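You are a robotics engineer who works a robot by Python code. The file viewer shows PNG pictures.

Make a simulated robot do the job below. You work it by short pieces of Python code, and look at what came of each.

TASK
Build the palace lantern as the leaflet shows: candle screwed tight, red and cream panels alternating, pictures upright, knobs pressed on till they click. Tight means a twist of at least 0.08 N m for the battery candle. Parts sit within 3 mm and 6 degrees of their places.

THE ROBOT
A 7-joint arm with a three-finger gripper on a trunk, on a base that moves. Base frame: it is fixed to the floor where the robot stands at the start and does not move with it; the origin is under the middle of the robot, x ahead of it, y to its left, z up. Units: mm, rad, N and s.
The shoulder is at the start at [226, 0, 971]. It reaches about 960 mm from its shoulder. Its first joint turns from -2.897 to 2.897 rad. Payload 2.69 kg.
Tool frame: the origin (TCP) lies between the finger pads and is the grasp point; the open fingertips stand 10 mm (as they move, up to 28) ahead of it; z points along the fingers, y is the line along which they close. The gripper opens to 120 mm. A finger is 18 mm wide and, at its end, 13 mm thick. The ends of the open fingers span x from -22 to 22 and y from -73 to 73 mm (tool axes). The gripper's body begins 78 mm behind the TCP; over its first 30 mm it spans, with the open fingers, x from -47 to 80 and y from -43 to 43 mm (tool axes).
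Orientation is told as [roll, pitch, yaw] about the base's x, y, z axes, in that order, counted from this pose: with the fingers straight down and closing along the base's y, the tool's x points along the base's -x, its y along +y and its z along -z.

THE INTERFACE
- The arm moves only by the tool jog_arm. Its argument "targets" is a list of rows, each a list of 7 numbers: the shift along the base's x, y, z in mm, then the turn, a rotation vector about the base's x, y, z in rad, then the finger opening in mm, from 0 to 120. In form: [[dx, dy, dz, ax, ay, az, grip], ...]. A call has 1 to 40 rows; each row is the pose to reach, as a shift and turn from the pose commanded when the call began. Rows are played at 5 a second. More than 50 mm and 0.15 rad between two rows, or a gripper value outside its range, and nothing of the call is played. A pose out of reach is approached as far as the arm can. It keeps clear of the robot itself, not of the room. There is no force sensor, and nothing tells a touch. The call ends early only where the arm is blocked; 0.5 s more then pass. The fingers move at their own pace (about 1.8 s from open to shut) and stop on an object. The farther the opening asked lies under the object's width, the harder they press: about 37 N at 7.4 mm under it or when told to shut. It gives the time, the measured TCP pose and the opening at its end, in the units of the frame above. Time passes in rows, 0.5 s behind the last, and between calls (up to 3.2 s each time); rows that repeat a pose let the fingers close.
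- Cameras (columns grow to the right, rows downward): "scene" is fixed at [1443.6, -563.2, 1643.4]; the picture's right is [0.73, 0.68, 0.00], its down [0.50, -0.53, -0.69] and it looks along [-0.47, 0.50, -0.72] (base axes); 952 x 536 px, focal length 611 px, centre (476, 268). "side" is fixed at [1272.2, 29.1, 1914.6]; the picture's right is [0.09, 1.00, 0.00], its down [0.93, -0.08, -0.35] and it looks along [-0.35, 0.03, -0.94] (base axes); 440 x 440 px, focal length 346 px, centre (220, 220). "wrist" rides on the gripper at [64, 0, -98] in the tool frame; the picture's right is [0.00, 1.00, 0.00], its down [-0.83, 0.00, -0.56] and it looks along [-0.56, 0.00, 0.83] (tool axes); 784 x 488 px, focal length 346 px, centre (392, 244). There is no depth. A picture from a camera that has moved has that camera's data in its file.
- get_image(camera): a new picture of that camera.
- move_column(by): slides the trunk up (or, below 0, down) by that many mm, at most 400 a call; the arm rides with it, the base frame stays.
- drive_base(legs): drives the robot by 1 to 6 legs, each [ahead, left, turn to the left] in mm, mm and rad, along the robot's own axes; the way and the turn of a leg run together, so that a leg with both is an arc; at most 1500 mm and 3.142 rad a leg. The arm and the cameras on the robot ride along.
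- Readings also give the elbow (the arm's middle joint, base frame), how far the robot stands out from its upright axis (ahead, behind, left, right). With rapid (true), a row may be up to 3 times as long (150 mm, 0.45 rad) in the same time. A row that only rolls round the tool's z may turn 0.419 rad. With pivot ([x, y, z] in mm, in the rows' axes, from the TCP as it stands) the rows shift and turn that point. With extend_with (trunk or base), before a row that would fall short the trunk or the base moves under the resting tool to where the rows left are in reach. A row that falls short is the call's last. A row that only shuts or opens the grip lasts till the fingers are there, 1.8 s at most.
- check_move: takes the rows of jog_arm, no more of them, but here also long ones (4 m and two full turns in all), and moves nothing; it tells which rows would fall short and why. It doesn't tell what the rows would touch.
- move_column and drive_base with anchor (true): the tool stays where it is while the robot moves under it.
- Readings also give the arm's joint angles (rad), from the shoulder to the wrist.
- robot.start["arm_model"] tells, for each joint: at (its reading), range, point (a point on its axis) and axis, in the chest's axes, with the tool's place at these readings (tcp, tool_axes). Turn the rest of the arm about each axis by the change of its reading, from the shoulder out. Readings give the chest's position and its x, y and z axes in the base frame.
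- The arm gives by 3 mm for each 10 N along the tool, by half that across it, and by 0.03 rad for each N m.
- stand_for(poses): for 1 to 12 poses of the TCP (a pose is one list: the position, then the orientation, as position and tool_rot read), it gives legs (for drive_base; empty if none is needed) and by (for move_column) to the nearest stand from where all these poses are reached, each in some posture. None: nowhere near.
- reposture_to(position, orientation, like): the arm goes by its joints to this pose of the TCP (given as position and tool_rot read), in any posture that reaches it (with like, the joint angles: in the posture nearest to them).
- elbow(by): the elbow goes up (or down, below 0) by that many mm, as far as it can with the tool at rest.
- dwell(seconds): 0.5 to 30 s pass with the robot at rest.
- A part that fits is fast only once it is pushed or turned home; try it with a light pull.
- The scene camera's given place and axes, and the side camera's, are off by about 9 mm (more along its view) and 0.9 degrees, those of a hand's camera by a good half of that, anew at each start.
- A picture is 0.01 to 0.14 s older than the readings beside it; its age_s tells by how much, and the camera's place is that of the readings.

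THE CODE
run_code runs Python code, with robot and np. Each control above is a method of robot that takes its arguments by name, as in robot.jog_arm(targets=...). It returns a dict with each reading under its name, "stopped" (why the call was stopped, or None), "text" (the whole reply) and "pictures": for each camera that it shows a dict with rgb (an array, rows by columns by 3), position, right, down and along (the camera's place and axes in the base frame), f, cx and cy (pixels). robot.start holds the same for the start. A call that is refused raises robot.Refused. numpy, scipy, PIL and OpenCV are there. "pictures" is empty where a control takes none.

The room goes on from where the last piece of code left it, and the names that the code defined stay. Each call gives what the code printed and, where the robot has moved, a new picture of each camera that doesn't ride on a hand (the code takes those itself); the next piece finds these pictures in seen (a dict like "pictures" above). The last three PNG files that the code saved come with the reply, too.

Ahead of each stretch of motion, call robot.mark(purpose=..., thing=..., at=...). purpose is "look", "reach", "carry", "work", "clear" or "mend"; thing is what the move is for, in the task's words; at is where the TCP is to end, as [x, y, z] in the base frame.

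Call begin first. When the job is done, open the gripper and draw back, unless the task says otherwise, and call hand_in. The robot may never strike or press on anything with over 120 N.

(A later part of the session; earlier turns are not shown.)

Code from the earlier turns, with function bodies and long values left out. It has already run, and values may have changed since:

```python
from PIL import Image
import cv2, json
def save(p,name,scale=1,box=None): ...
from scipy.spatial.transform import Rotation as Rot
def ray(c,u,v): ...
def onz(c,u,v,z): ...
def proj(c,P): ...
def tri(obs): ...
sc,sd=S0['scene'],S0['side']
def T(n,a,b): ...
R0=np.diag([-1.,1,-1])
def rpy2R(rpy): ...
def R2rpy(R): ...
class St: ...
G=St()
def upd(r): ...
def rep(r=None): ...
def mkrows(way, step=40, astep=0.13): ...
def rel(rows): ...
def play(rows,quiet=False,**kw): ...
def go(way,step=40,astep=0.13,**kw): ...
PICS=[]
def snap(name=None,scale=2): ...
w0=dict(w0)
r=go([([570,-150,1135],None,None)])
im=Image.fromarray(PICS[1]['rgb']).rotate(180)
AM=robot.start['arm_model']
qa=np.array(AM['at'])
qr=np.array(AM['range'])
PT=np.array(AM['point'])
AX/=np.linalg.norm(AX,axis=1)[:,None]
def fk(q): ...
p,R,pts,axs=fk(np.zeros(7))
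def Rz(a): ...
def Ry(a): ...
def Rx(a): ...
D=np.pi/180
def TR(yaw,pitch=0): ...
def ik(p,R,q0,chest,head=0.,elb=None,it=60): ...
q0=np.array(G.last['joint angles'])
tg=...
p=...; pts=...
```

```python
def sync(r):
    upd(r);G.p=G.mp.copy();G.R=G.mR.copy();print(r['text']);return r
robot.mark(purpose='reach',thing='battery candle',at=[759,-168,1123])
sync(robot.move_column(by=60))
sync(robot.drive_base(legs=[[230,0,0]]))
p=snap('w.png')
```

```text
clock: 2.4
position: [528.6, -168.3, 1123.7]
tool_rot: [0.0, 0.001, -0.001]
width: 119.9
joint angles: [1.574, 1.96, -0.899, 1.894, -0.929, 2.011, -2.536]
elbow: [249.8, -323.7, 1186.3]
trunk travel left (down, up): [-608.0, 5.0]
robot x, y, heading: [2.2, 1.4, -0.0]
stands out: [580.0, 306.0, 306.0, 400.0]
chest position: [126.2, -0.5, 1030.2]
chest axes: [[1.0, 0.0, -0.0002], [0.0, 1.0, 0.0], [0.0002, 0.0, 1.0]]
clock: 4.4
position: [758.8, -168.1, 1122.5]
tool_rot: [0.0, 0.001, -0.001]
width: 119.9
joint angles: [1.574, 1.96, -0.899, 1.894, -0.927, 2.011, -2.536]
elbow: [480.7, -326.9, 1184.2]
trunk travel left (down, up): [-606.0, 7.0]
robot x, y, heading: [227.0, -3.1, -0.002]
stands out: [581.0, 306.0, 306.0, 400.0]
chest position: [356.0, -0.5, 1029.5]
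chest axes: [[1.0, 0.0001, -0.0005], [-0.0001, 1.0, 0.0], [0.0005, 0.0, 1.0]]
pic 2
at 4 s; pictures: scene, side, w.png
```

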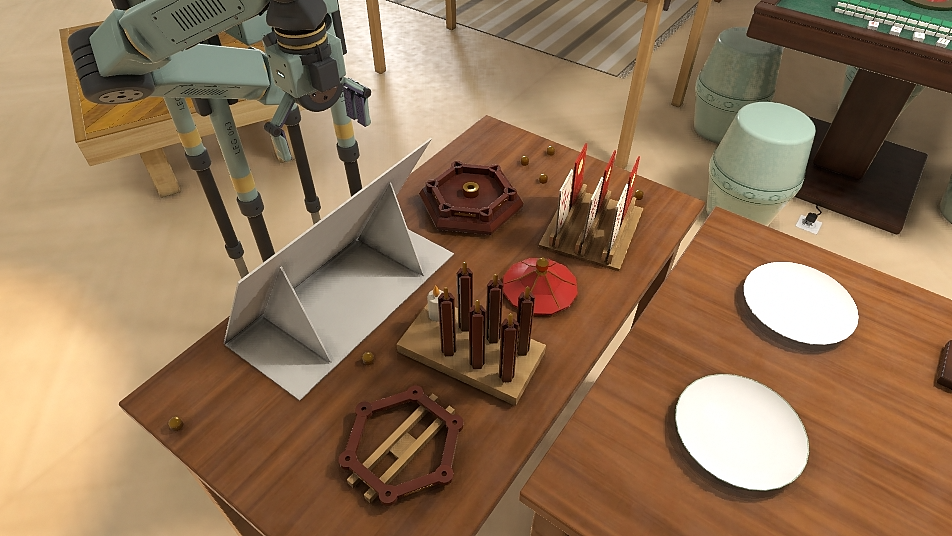

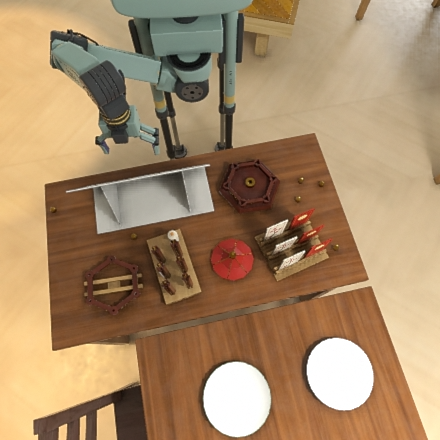

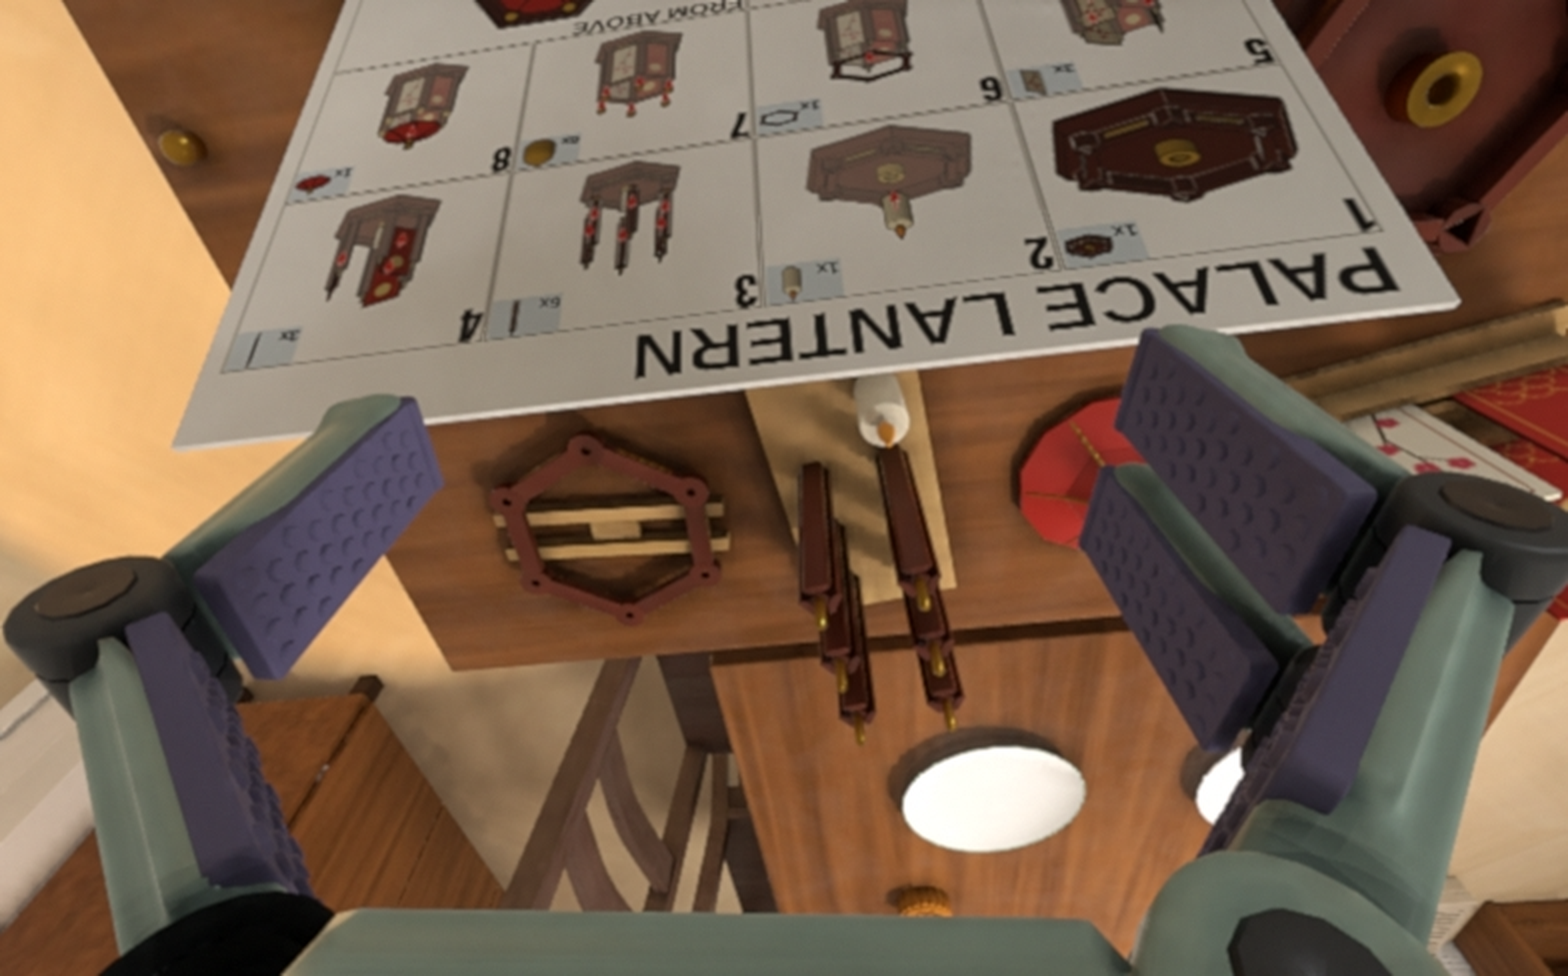

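```python
G.R=R0@np.eye(3) if False else G.R
def chk(way,step=40,astep=0.13):
    rows=mkrows(way,step,astep);r=robot.check_move(targets=rel(rows[:40]));print(r['text']);return r
way=[([850,-130,1095],TR(8),100),([905,-100,1030],TR(15),80)]
chk(way)
robot.mark(purpose='reach',thing='battery candle',at=[905,-100,1030])
go(way);p=snap('w.png')
```

```text
every row is in reach
t 6.2 pos [904.0, -99.3, 1031.5] rot [0.002, 0.001, 0.259] w 80.1 meas-cmd [-1.   0.7  1.5] [0.002 0.001 -0.003] q [1.157, 1.89, -1.211, 1.744, -1.178, 1.85, -2.7] elb [624.3, -296.2, 1153.9] stop None
pic 3
at 6 s; pictures: scene, side, w.png
```

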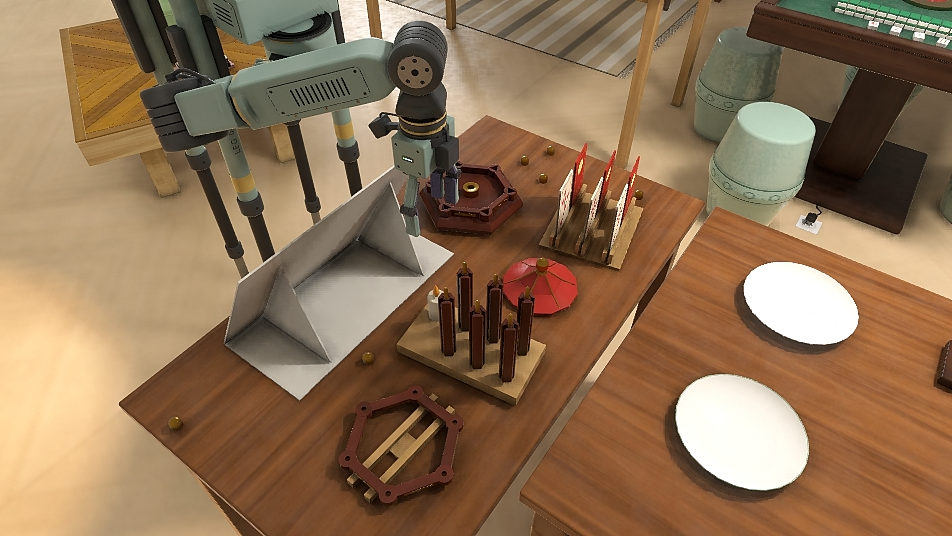

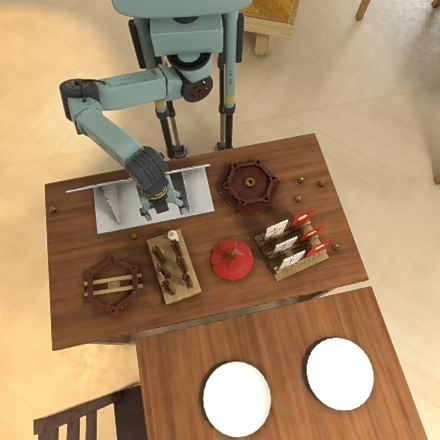

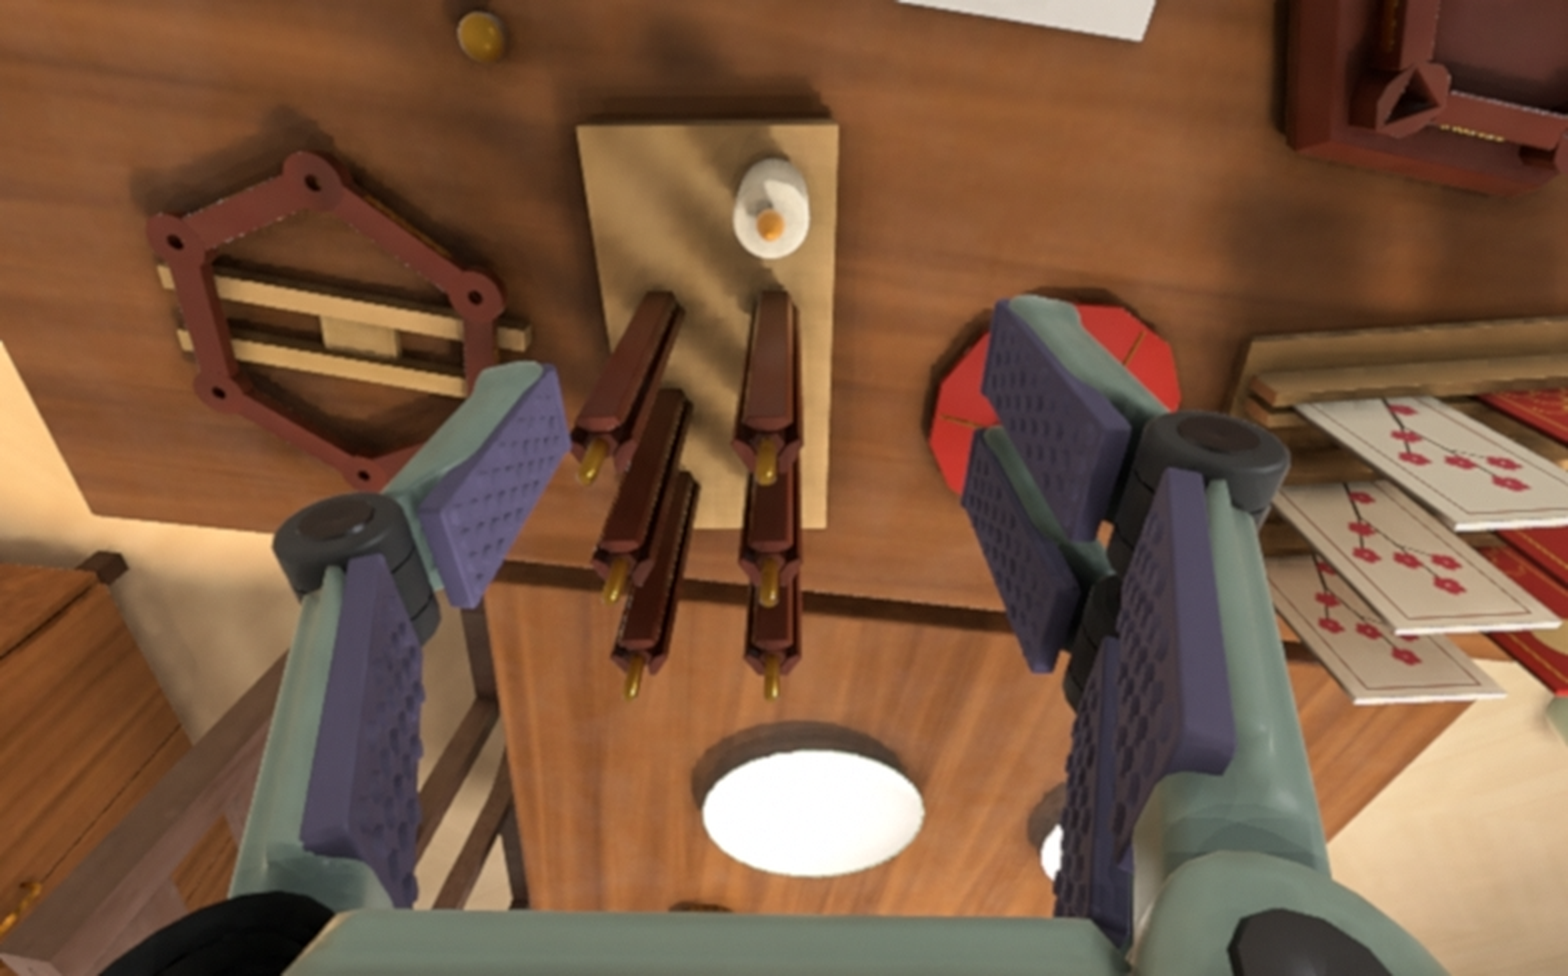

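```python
from PIL import ImageDraw
def zoom(p,box,s,name=None,pts=None,lines=None,gam=1.0,grid=10):
    a=p['rgb'] if isinstance(p,dict) else p
    a=np.array(a)
    if gam!=1: a=(255*(a/255.)**gam).astype(np.uint8)
    im=Image.fromarray(a).crop(box);im=im.resize((int(im.width*s),int(im.height*s)),Image.BICUBIC)
    d=ImageDraw.Draw(im)
    f=lambda u,v:((u-box[0])*s,(v-box[1])*s)
    if grid:
        for u in range(-(-box[0]//grid)*grid,box[2],grid):
            d.line([f(u,box[1]),(f(u,0)[0],6)],fill=(0,255,255));d.text((f(u,0)[0]+2,6),str(u),fill=(0,255,255))
        for v in range(-(-box[1]//grid)*grid,box[3],grid):
            d.line([f(box[0],v),(6,f(0,v)[1])],fill=(0,255,255));d.text((8,f(0,v)[1]-5),str(v),fill=(0,255,255))
    if pts is not None:
        for u,v in np.array(pts).reshape(-1,2):
            x,y=f(u,v);d.line([x-4,y,x+4,y],fill=(0,255,0));d.line([x,y-4,x,y+4],fill=(0,255,0))
    if lines is not None:
        for L in lines: d.line([f(*q) for q in L],fill=(0,255,0))
    if name: im.save(name)
    return im
zoom(PICS[3],(270,50,430,360),5,'a.png',gam=0.7)
zoom(PICS[2],(360,175,490,380),7,'b.png',gam=0.7)
zoom(sc,(390,250,555,410),8,'c.png',gam=0.7)
for p in PICS:
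    Rc=np.array([p['right'],p['down'],p['along']]).T
    print(np.round(p['tR'].T@(p['position']-p['tp']),2),np.array2string(Rot.from_matrix(p['tR'].T@Rc).as_rotvec(),precision=4),p['tp'])
print(robot.get_image(camera='wrist')['text'])
```

```text
[ 63.4   0.1 -99.5] [-0.4645 -0.4609  1.516 ] [ 480.1 -186.3  980.4]
[ 64.6  -0.1 -99.9] [-0.4634 -0.4606  1.5151] [ 529.1 -167.5 1062.8]
[ 63.9   0.  -98.2] [-0.4632 -0.4613  1.5137] [ 758.8 -168.1 1122.5]
[ 63.9   0.7 -98.5] [-0.4616 -0.4617  1.5148] [ 904.   -99.3 1031.5]
taken
at 6 s; pictures: a.png, b.png, c.png
```

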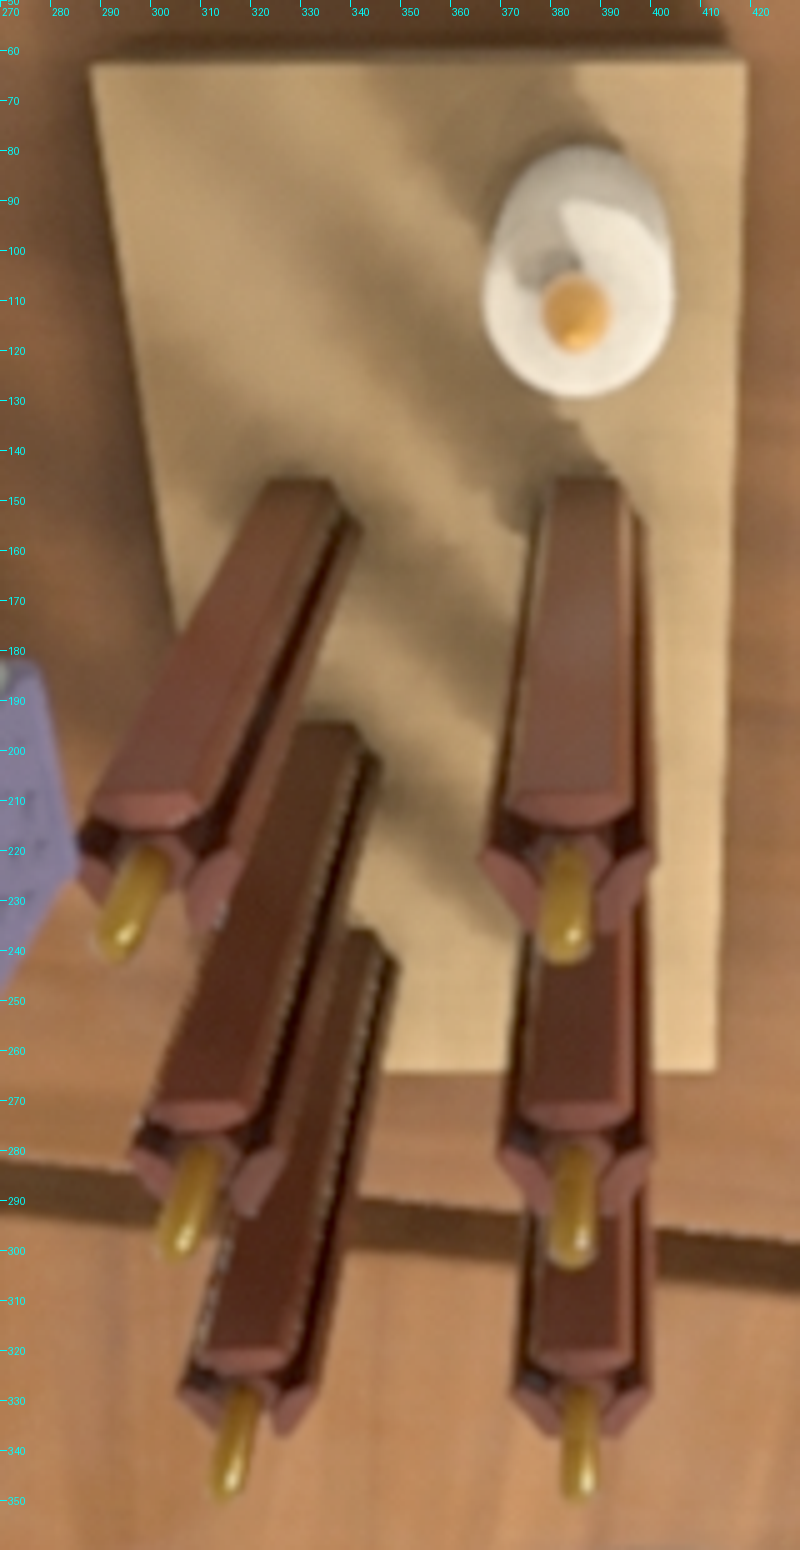

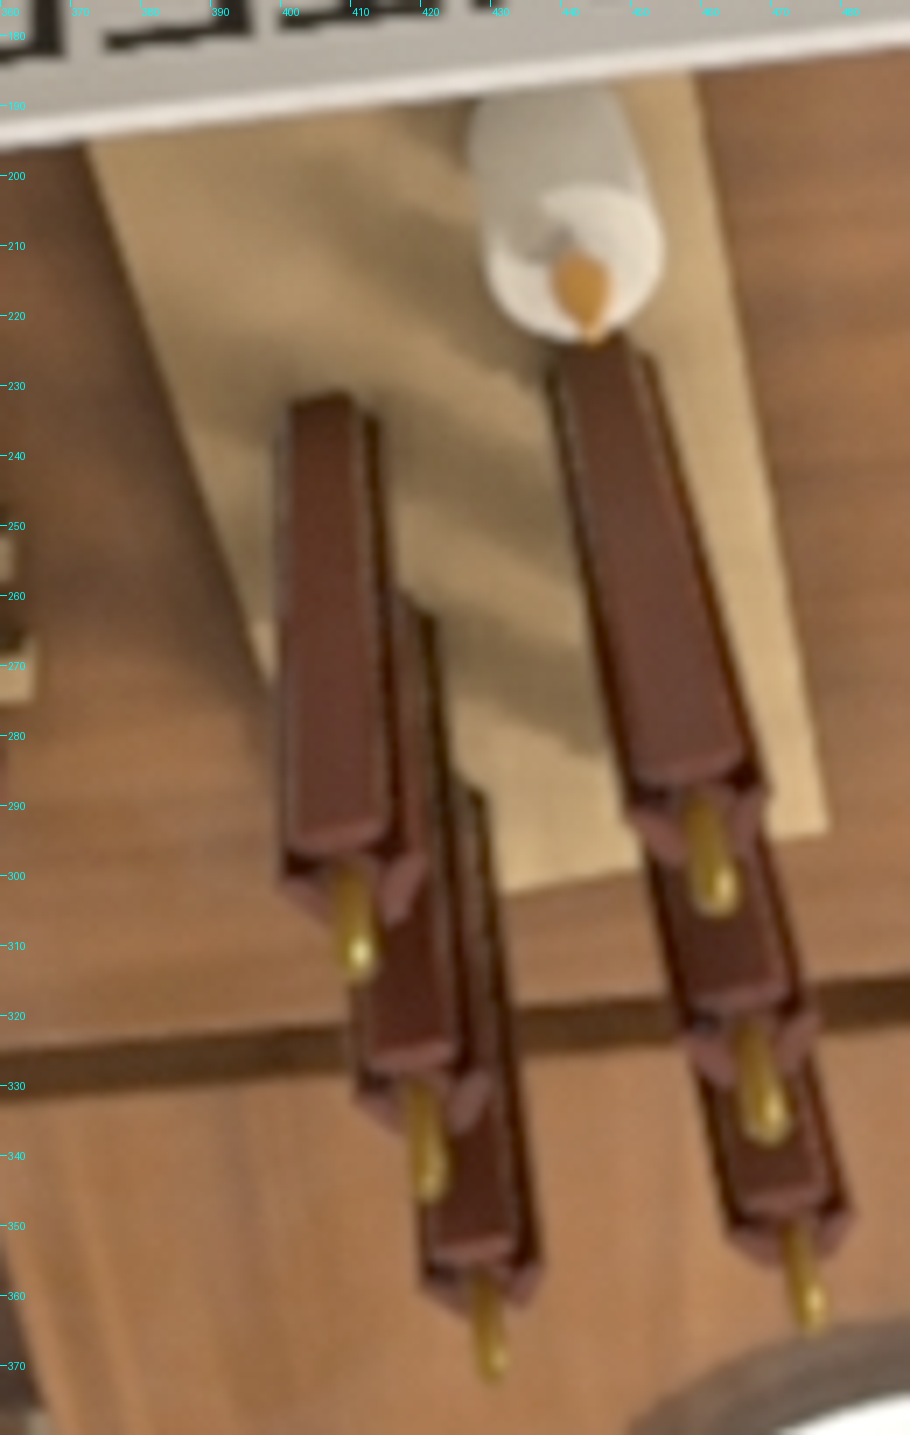

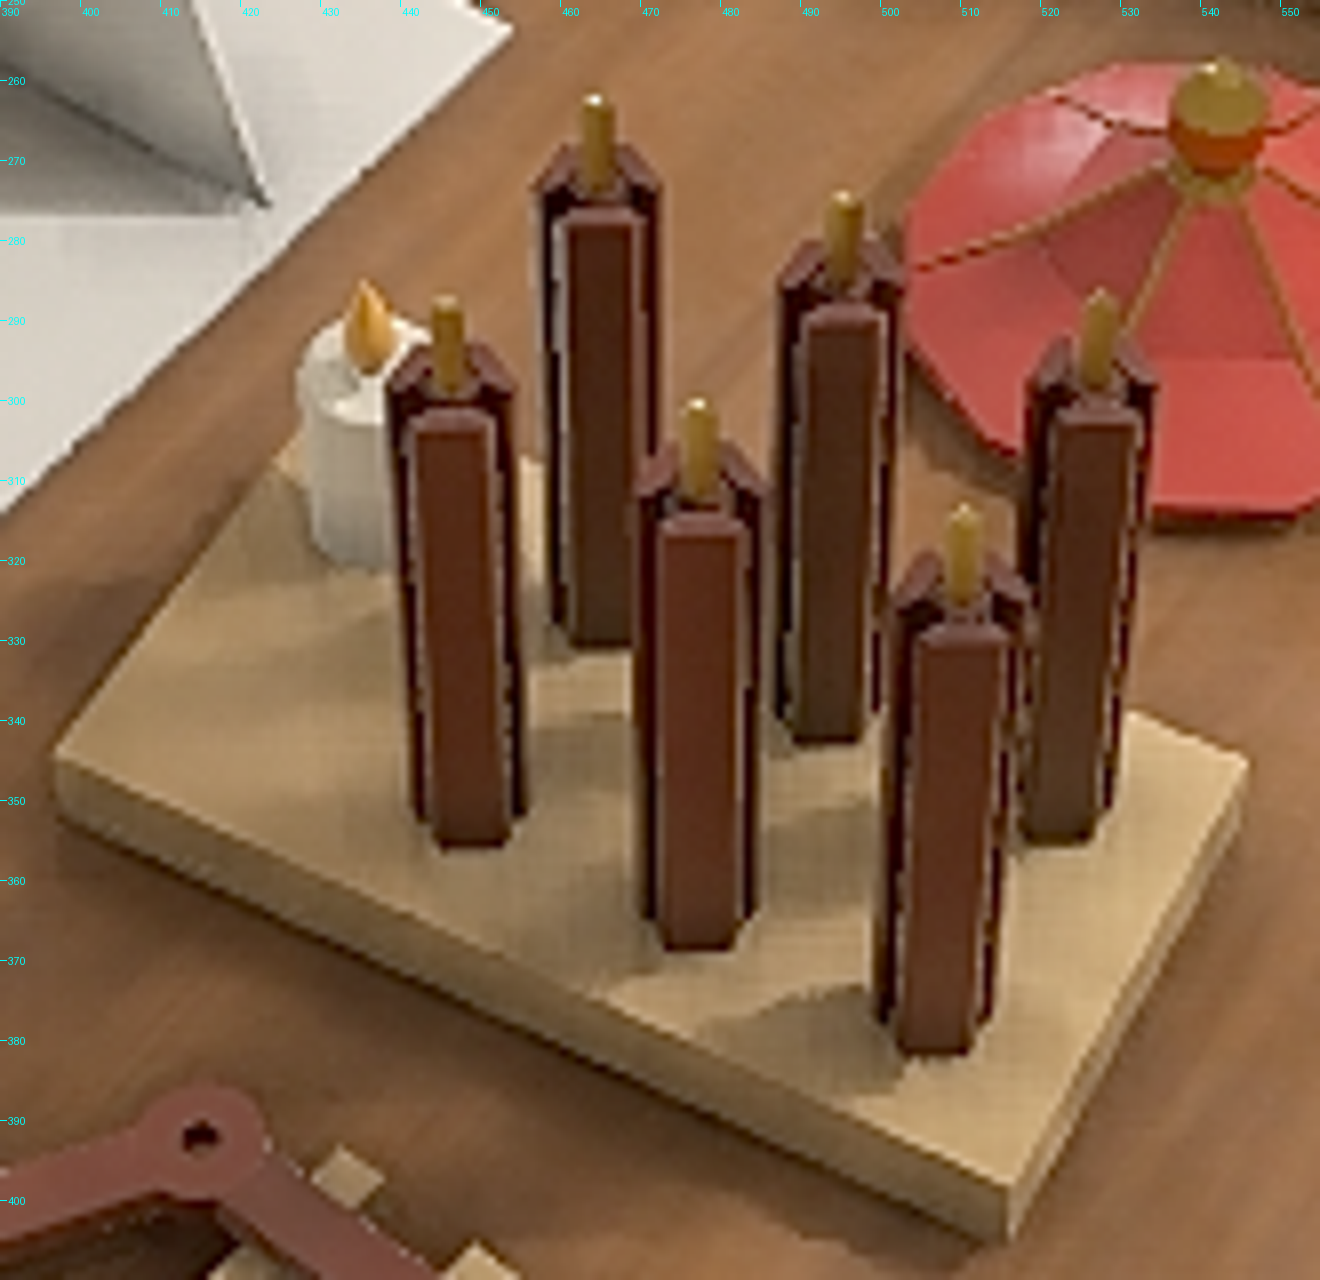

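```python
from scipy.optimize import least_squares
from scipy.sparse import lil_matrix
def camR(c):
    M=np.array([c['right'],c['down'],c['along']],float).T;u,_,v=np.linalg.svd(M);return u@v
ang=np.arctan2(0.5564,0.8309)-0.0007
RC0=np.array([[0,1,0],[-np.cos(ang),0,-np.sin(ang)],[-np.sin(ang),0,np.cos(ang)]]).T
PC0=np.array([64.,0,-98.6])
def toolpose(p):
    # blend of the two readings of the pose (tool reading, camera reading)
    R2=camR(p)@RC0.T
    R=Rot.from_rotvec(0.5*Rot.from_matrix(R2@p['tR'].T).as_rotvec()).as_matrix()@p['tR']
    return 0.5*(p['tp']+p['position']-R@PC0),R
CAL={'w':np.zeros(6),'sc':np.zeros(6),'sd':np.zeros(6),'pp':{}}
def mk(c,pos,R): return dict(rgb=c['rgb'],position=pos,right=R[:,0],down=R[:,1],along=R[:,2],f=c['f'],cx=c['cx'],cy=c['cy'])
def rv(x): return Rot.from_rotvec(x).as_matrix()
def cam(k,cal=None,img=None):
    cal=cal or CAL
    if k in('sc','sd'):
        c=sc if k=='sc' else sd;x=cal[k];o=mk(c,c['position']+x[:3],camR(c)@rv(x[3:]/1000))
        if img is not None:o['rgb']=img['rgb']
        return o
    p=PICS[k]
    if 'bp' not in p: p['bp'],p['bR']=toolpose(p)
    e=cal['pp'].get(k,np.zeros(6));x=cal['w']
    R=rv(e[3:]/1000)@p['bR'];t=p['bp']+e[:3]
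    o=mk(p,t+R@(PC0+x[:3]),R@RC0@rv(x[3:]/1000));o['tp']=t;o['tR']=R;return o
OBS={}
def ob(n,k,u,v,s=0.5): OBS.setdefault(n,{})[k]=(u,v,s)
for n,a,b,c in [('D',(293.4,238.6),(411,312.4),(445.9,288.6)),('A',(383.4,238),(462.1,302.9),(464.6,263.5)),('E',(305.8,298.2),(421.1,344),(477.3,301.5)),('B',(384.4,299.4),(469.3,335.4),(495.6,275.6)),('F',(315.6,346.8),(430.3,370.1),(510.4,314.8)),('C',(385.8,346.8),(475.7,362.6),(527.6,287.9))]:
    ob('pin'+n,3,*a);ob('pin'+n,2,*b);ob('pin'+n,'sc',*c)
S3=lambda x,y:(300+x/3,100+y/3);S4=lambda x,y:(30+x/4,120+y/4);H=lambda x,y:(x/2,y/2)
ob('bk1',3,288,63.2);ob('bk1','sc',396.8,344);ob('bk1','sd',*S4(467,483))
ob('bk2',3,419.4,62.6);ob('bk2','sd',*S4(598,435))
ob('bk3',3,413.2,264.2);ob('bk3',2,478.4,293.7);ob('bk3','sc',546,345.5);ob('bk3','sd',*S4(685,686))
ob('bk4','sc',516.5,398.5);ob('bk4','sd',*S4(544,738))
for i,(a,b,c,d) in enumerate([((313,181),(585,451),(191,925),(327,555)),((175,241),(507,499),(142,1075),(238,621)),((218,392),(535,582),(264,1181),(240,722)),((363,474),(629,613),(433,1121),(335,763)),(None,(705,574),(464,966),(424,695)),((475,296),(690,492),(345,876),(417,593))]):
    n='rh%d'%i
    if a: ob(n,3,*H(*a),0.7)
    ob(n,2,*H(*b),0.7);ob(n,'sc',*S3(*c),.7);ob(n,'sd',*S4(*d),.7)
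ob('sock',2,*H(1444,89));ob('sock','sc',*S3(513,261));ob('sock','sd',*S4(881,247))
ob('k5',3,*H(481,37));ob('k5','sc',*S3(203,774));ob('k5','sd',*S4(415,464))
ob('k6',2,*H(180,147));ob('k6','sc',175.5,423.5);ob('k6','sd',*S4(92,359))
ob('lfL',2,*H(1460,302),1);ob('lfL','sc',*S3(394,118),1);ob('lfL','sd',*S4(720,180),1)
ob('lfR',2,*H(173,447),1);ob('lfR','sd',*S4(144,287),1)
ob('tc3',0,55,247,1);ob('tc3',1,784-710,488-307,1);ob('tc3','sc',119,404,1);ob('tc3','sd',45,184.3,1)
ob('tc4',2,*H(452,670),1);ob('tc4',3,*H(91,514),1);ob('tc4','sd',*S4(91,922),1)
ob('tc1','sc',*S3(560,45),1);ob('tc1','sd',*S4(1139,53),1)
ob('tc2','sc',*S3(1213,306),1);ob('tc2','sd',*S4(1353,636),1)
ob('foot',3,*H(1141,41));ob('foot','sc',454,253.6);ob('foot','sd',*S4(737,362))
ob('candletop',3,385.6,109.3);ob('candletop',2,442,212.3);ob('candletop','sc',435.6,296,1)
for n,a,b in [('k1',(674,181),(1084,241)),('k2',(751,151),(1165,254)),('k3',(729,235),(1071,317)),('k4',(1017,283),(1224,509))]:
    ob(n,'sc',*S3(*a));ob(n,'sd',*S4(*b))
# automatic matches
sift=cv2.SIFT_create(contrastThreshold=0.02)
def feats(k):
    p=PICS[k]
    if 'kp' not in p:
        g=cv2.cvtColor(p['rgb'],cv2.COLOR_RGB2GRAY);g=cv2.createCLAHE(2.0,(6,6)).apply(g)
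        kp,de=sift.detectAndCompute(g,None);p['kp']=np.array([q.pt for q in kp])+0.25;p['de']=de
    return p['kp'],p['de']
def automatch(i,j,tol=2.5,nmax=40):
    a,da=feats(i);b,db=feats(j);ci,cj=cam(i),cam(j);n=0
    ms=[m for m,m2 in cv2.BFMatcher().knnMatch(da,db,k=2) if m.distance<0.7*m2.distance]
    for m in sorted(ms,key=lambda m:m.distance):
        u,v=a[m.queryIdx],b[m.trainIdx]
        if np.linalg.norm(u-v)<4: continue
        P,e=tri([(ci,*u),(cj,*v)])
        if not(-30<P[2]<1050) or np.linalg.norm(proj(ci,P)-u)>tol or np.linalg.norm(proj(cj,P)-v)>tol: continue
        nm='s%d_%d'%(i,m.queryIdx);ob(nm,i,*u,0.5);ob(nm,j,*v,0.5);n+=1
        if n>=nmax: break
    return n
print([automatch(*ij) for ij in [(0,1),(1,2),(2,3)]])
PTS={}
def BA(show=True):
    names=[n for n in OBS if len(OBS[n])>1];ks=sorted({k for n in names for k in OBS[n] if not isinstance(k,str)})
    P0=np.array([tri([(cam(k),*o[:2]) for k,o in OBS[n].items()])[0] for n in names])
    x0=np.r_[CAL['w'],CAL['sc'],CAL['sd'],np.ravel([CAL['pp'].get(k,np.zeros(6)) for k in ks]),P0.ravel()];nc=18+6*len(ks)
    sig=np.r_[[3,3,3,6,6,6],[6,6,9,10,10,10]*2,[.35,.35,.35,.8,.8,.8]*len(ks)]
    by={}
    for i,n in enumerate(names):
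        for k,o in OBS[n].items(): by.setdefault(k,[]).append((i,*o))
    by={k:np.array(v) for k,v in by.items()}
    def un(x): return {'w':x[:6],'sc':x[6:12],'sd':x[12:18],'pp':{k:x[18+6*i:24+6*i] for i,k in enumerate(ks)}}
    def f(x):
        cal=un(x);P=x[nc:].reshape(-1,3);r=[x[:nc]/sig]
        for k,v in by.items():
            e=(proj(cam(k,cal),P[v[:,0].astype(int)])-v[:,1:3])/v[:,3:4];e=e/np.sqrt(np.sqrt(1+(e**2).sum(1,keepdims=True)/4));r.append(e.ravel())
        return np.concatenate(r)
    m=len(f(x0));S=lil_matrix((m,len(x0)),dtype=int)
    for i in range(nc):S[i,i]=1
    r=nc
    for k,v in by.items():
        cols=list(range(6,12)) if k=='sc' else list(range(12,18)) if k=='sd' else list(range(6))+list(range(18+6*ks.index(k),24+6*ks.index(k)))
        for row in v:
            i=int(row[0])
            for rr in(r,r+1): S[rr,cols+[nc+3*i,nc+3*i+1,nc+3*i+2]]=1
            r+=2
    from scipy.optimize._numdiff import approx_derivative,group_columns
    import scipy.sparse as sp,scipy.sparse.linalg as spl
    S=S.tocsr();gr=group_columns(S);x=x0
    for it in range(12):
        J=approx_derivative(f,x,method='2-point',abs_step=1e-4,sparsity=(S,gr));Hs=(J.T@J+1e-7*sp.eye(len(x))).tocsc();x=x-spl.spsolve(Hs,J.T@f(x))
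    cov=np.sqrt(np.diag(spl.spsolve(Hs,np.eye(len(x))[:,:6])[:6]))
    c=un(x);CAL['pp'].update(c.pop('pp'));CAL.update(c)
    for n,P in zip(names,x[nc:].reshape(-1,3)): PTS[n]=P
    print('rms',np.sqrt(np.mean(f(x)[nc:]**2)),'w',CAL['w'],'+-',cov,'sc',CAL['sc'],'sd',CAL['sd'])
    if show:
        for n in names:
            if not n[1].isdigit() or n[0]!='s': print(n,PTS[n],[round(float(np.linalg.norm(proj(cam(k),PTS[n])-o[:2])),1) for k,o in OBS[n].items()])
BA()
```

```text
[40, 40, 40]
rms 0.3837902048737766 w [-0.2  1.8 -0.8  1.  -5.  -2.6] +- [2.1 2.1 2.8 1.6 2.8 1.6] sc [ -5.5  -4.2 -10.3  -0.1   0.5  -2.8] sd [-0.7 -2.3  3.2 -0.  -3.  -4.7]
pinD [ 980.2 -145.9  936.3] [0.3, 0.6, 0.1]
pinA [964.1 -88.2 936.4] [0.2, 0.7, 0.1]
pinE [1032.5 -131.4  936. ] [0.3, 0.5, 0.1]
pinB [1017.4  -73.8  936.3] [0.1, 0.3, 0.1]
pinF [1085.4 -116.6  935.7] [0.2, 0.4, 0.1]
pinC [1069.8  -59.1  935.7] [0.2, 0.5, 0.3]
bk1 [ 903.7 -197.7  775.1] [0.2, 0.3, 0.4]
bk2 [871.6 -81.9 778.4] [0.1, 0.3]
bk3 [1093.9  -20.3  775.5] [0.4, 0.2, 1.0, 0.3]
bk4 [1125.5 -137.3  775.2] [0.0, 0.0]
rh0 [ 960.  -317.5  774.8] [0.2, 0.4, 0.1, 0.6]
rh1 [1007.9 -388.4  773.1] [0.5, 1.1, 0.2, 0.4]
rh2 [1092.9 -382.5  773.6] [0.2, 0.3, 0.1, 0.2]
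rh3 [1130.1 -306.1  773. ] [0.4, 0.6, 0.4, 0.3]
rh4 [1082.2 -235.1  773.7] [0.1, 0.1, 0.3]
rh5 [ 997.3 -241.3  774.7] [0.1, 0.2, 0.2, 0.4]
sock [721.7 180.  799.4] [0.1, 0.4, 0.1]
k5 [ 880.9 -245.7  761.3] [0.0, 0.1, 0.4]
k6 [ 756.2 -535.6  760. ] [0.1, 0.1, 0.2]
lfL [ 764.    37.8 1014.9] [0.2, 1.0, 0.2]
lfR [ 816.7 -379.1 1015.7] [0.0, 0.1]
tc3 [ 645.1 -581.   746.8] [0.1, 0.3, 0.3, 0.4]
tc4 [1234.1 -502.9  747.6] [0.7, 0.4, 0.3]
tc1 [510.3 462.2 756.7] [0.1, 0.2]
tc2 [1094.1  541.7  752.4] [0.1, 0.1]
foot [805.2  43.  754.6] [0.1, 0.2, 0.2]
candletop [ 908.  -103.3  827.7] [0.2, 0.3, 0.7]
k1 [713.8 372.9 763.4] [0.0, 0.0]
k2 [733.7 444.9 764.4] [0.0, 0.0]
k3 [789.2 348.3 764.4] [0.0, 0.1]
k4 [979.3 451.3 763.6] [0.1, 0.1]
at 6 s; pictures: none, as the robot has not moved
```

```python
def side(ims,name):
    W=sum(i.width for i in ims);Hh=max(i.height for i in ims);o=Image.new('RGB',(W,Hh));x=0
    for i in ims:o.paste(i,(x,0));x+=i.width
    o.save(name)
side([zoom(PICS[3],(230,170,300,310),8,gam=.7),zoom(PICS[3],(470,140,570,280),8,gam=.7)],'a.png')
side([zoom(PICS[1],(150,185,230,325),8,gam=.7),zoom(PICS[1],(530,150,630,290),8,gam=.7)],'b.png')
```

```text
at 6 s; pictures: a.png, b.png
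```

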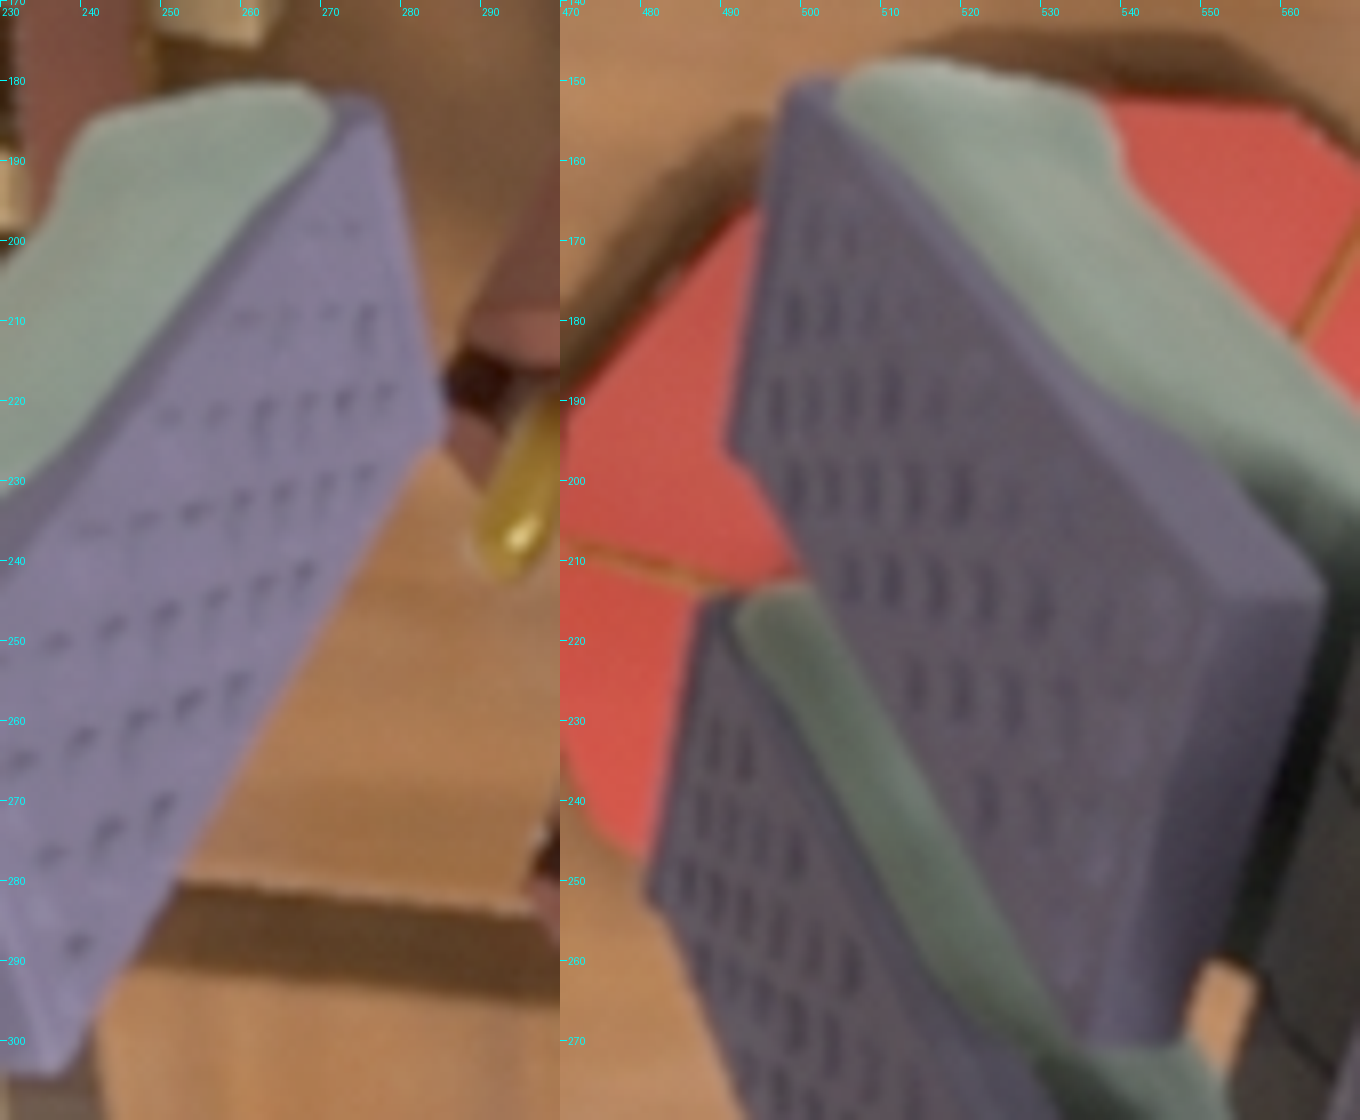

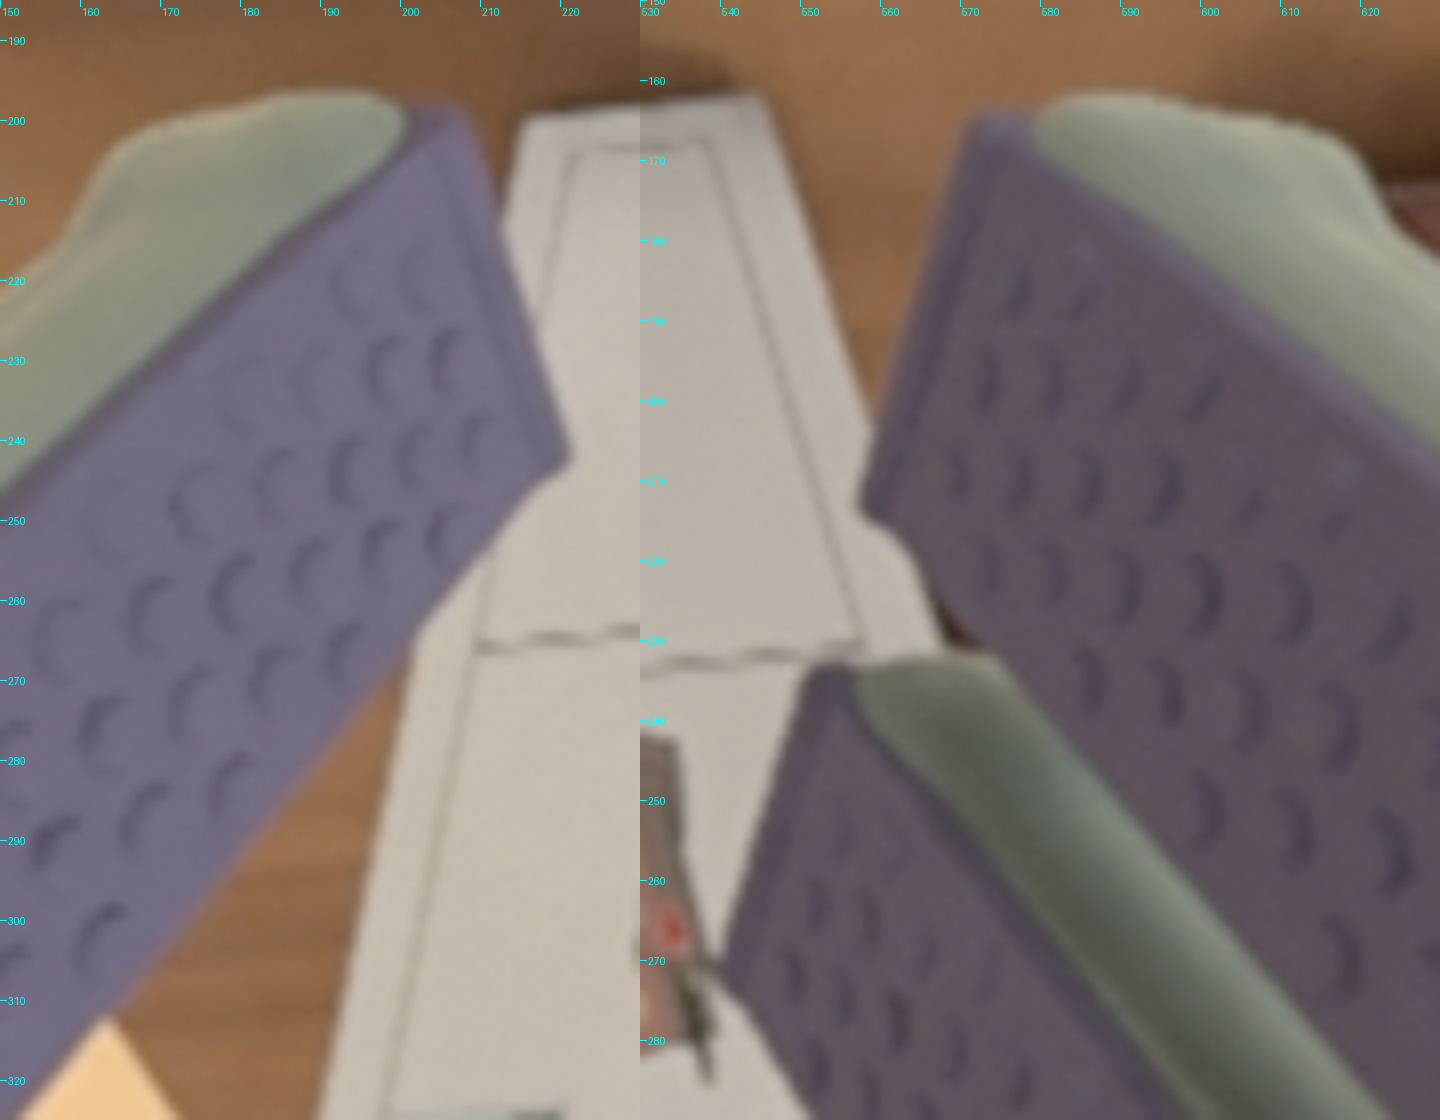

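```python
FT={120:[(208.6,198.2),(221.8,242.5),(571.2,164.3),(557.2,214),(550.5,233.2),(539.5,272)],80:[(277.5,182.2),(286,223.5),(498,150),(490.4,196.3),(487.3,214.3),(480.5,252.3)]}
def tcam(x=None):
    x=CAL['w'] if x is None else x
    return mk(PICS[0],PC0+x[:3],RC0@rv(x[3:]/1000))
def fres(xw,y):
    a,b,d,z120,z80=y;c=tcam(xw);r=[]
    for w,z in((120,z120),(80,z80)):
        h=w/2+d
        P=[(a,-h,z),(-a,-h,z),(b+a,h,z),(b-a,h,z),(-b+a,h,z),(-b-a,h,z)]
        r.append((proj(c,P)-FT[w]).ravel()/0.4)
    return np.r_[np.concatenate(r),(a-9)/.7,(b-13)/.3,d/.7,(z120-10)/.5]
s=least_squares(lambda x:np.r_[fres(x[:6],x[6:]),(x[:6]-CAL['w'])/[2.1,2.1,2.8,1.6,2.8,1.6]],np.r_[CAL['w'],9,13,0,10,20])
print(np.round(s.x,2).tolist(),np.round(np.sqrt(np.diag(np.linalg.inv(s.jac.T@s.jac))),2).tolist(),s.fun)
```

```text
[-2.11, 3.41, 1.81, 1.68, -4.7, -6.63, 9.0, 12.94, 0.26, 9.92, 23.66] [0.32, 0.37, 0.68, 1.55, 2.46, 0.78, 0.06, 0.08, 0.24, 0.49, 0.54] [-1.2  1.   1.2 -0.2  1.2 -0.  -1.3 -0.6  0.9 -0.6 -1.3  0.3  0.6  1.1 -0.6  1.4  1.2 -0.3 -0.3 -0.4 -0.5 -0.  -0.  -1.7 -0.  -0.2  0.4 -0.2 -0.9
  0.8  0.9  0.4  0.1 -2.5]
at 6 s; pictures: none, as the robot has not moved
```

```python
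s0=s.x.copy()
from scipy.optimize._numdiff import approx_derivative,group_columns
J=approx_derivative(lambda x:fres(x[:6],x[6:]),s0,abs_step=1e-4);r0=fres(s0[:6],s0[6:])
Q,_=np.linalg.qr(J[:,6:]);Pn=np.eye(len(r0))-Q@Q.T;FJ=Pn@J[:,:6];Fr=Pn@r0
import scipy.sparse as sp,scipy.sparse.linalg as spl
def BA(show=True,fw=0.6):
    names=[n for n in OBS if len(OBS[n])>1];ks=sorted({k for n in names for k in OBS[n] if not isinstance(k,str)})
    P0=np.array([tri([(cam(k),*o[:2]) for k,o in OBS[n].items()])[0] for n in names])
    x0=np.r_[CAL['w'],CAL['sc'],CAL['sd'],np.ravel([CAL['pp'].get(k,np.zeros(6)) for k in ks]),P0.ravel()];nc=18+6*len(ks)
    sig=np.r_[[3,3,3,6,6,6],[6,6,9,10,10,10]*2,[.35,.35,.35,.8,.8,.8]*len(ks)]
    by={}
    for i,n in enumerate(names):
        for k,o in OBS[n].items(): by.setdefault(k,[]).append((i,*o))
    by={k:np.array(v) for k,v in by.items()}
    def un(x): return {'w':x[:6],'sc':x[6:12],'sd':x[12:18],'pp':{k:x[18+6*i:24+6*i] for i,k in enumerate(ks)}}
    def f(x):
        cal=un(x);P=x[nc:].reshape(-1,3);r=[x[:nc]/sig]
        for k,v in by.items():
            e=(proj(cam(k,cal),P[v[:,0].astype(int)])-v[:,1:3])/v[:,3:4];e=e/np.sqrt(np.sqrt(1+(e**2).sum(1,keepdims=True)/4));r.append(e.ravel())
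        r.append(fw*(Fr+FJ@(x[:6]-s0[:6])))
        return np.concatenate(r)
    m=len(f(x0));S=lil_matrix((m,len(x0)),dtype=int)
    for i in range(nc):S[i,i]=1
    r=nc
    for k,v in by.items():
        cols=list(range(6,12)) if k=='sc' else list(range(12,18)) if k=='sd' else list(range(6))+list(range(18+6*ks.index(k),24+6*ks.index(k)))
        for row in v:
            i=int(row[0])
            for rr in(r,r+1): S[rr,cols+[nc+3*i,nc+3*i+1,nc+3*i+2]]=1
            r+=2
    S[r:,:6]=1
    S=S.tocsr();gr=group_columns(S);x=x0
    for it in range(8):
        J=approx_derivative(f,x,method='2-point',abs_step=1e-4,sparsity=(S,gr));Hs=(J.T@J+1e-7*sp.eye(len(x))).tocsc();x=x-spl.spsolve(Hs,J.T@f(x))
    cov=np.sqrt(np.diag(spl.spsolve(Hs,np.eye(len(x),6))[:6]))
    c=un(x);CAL['pp'].update(c.pop('pp'));CAL.update(c)
    for n,P in zip(names,x[nc:].reshape(-1,3)): PTS[n]=P
    print('rms %.2f'%np.sqrt(np.mean(f(x)[nc:]**2)),'w',CAL['w'],'+-',cov,'sc',CAL['sc'],'sd',CAL['sd'])
    for n in names:
        if (show is True and (not n[1].isdigit() or n[0]!='s')) or (not isinstance(show,bool) and n.startswith(tuple(show))): print(n,PTS[n],[round(float(np.linalg.norm(proj(cam(k),PTS[n])-o[:2])),1) for k,o in OBS[n].items()])
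BA(['pin','candle','sock','bk'])
c=cam(3);u=np.array([np.cos(15.5*D),np.sin(15.5*D),0])
o,d=ray(c,384,208.5);t=((PTS['pinA']-9.5*u-o)@u)/(d@u);print('post top',o+t*d)
print('post foot',onz(c,387,145.5,PTS['bk1'][2]))
print('dia',np.linalg.norm(onz(c,366.6,109.3,PTS['candletop'][2])-onz(c,405,109.3,PTS['candletop'][2])))
C=PTS['candletop'];way=[([C[0],C[1],900],TR(15),56)]
chk(way);robot.mark(purpose='reach',thing='battery candle',at=[C[0],C[1],841])
go(way);p=snap('w.png')
```

```text
rms 0.39 w [-1.9  3.5  1.6  1.  -5.5 -5.5] +- [0.5 0.4 1.1 1.5 2.3 1.1] sc [ -4.7  -0.7 -11.4  -1.6  -0.5  -4.5] sd [-0.5 -0.8  1.  -0.6 -3.1 -6.3]
pinD [ 981.4 -143.9  934.4] [0.3, 0.6, 0.0]
pinA [965.2 -86.2 934.4] [0.3, 0.7, 0.1]
pinE [1033.6 -129.2  934. ] [0.3, 0.6, 0.1]
pinB [1018.3  -71.8  934.3] [0.1, 0.3, 0.1]
pinF [1086.4 -114.3  933.7] [0.2, 0.3, 0.1]
pinC [1070.6  -57.   933.6] [0.2, 0.5, 0.3]
bk1 [ 905.2 -196.1  773.2] [0.2, 0.3, 0.4]
bk2 [872.9 -80.4 776.3] [0.1, 0.3]
bk3 [1094.9  -18.4  773.4] [0.4, 0.2, 0.9, 0.4]
bk4 [1127.  -135.4  773.9] [0.0, 0.0]
sock [722.7 180.9 797. ] [0.2, 0.5, 0.1]
candletop [ 909.3 -101.6  825.9] [0.2, 0.3, 0.7]
post top [956.  -88.6 910.5]
post foot [955.  -89.3 773.2]
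dia 32.06753550876842
every row is in reach
t 7.4 pos [908.2, -101.8, 900.4] rot [0.0, 0.003, 0.259] w 55.5 meas-cmd [-1.1 -0.2  0.4] [-0.001 0.003 -0.003] q [1.187, 1.728, -1.408, 1.901, -1.368, 1.676, -2.665] elb [619.2, -317.0, 1093.1] stop None
pic 4
at 7 s; pictures: scene, side, w.png
```

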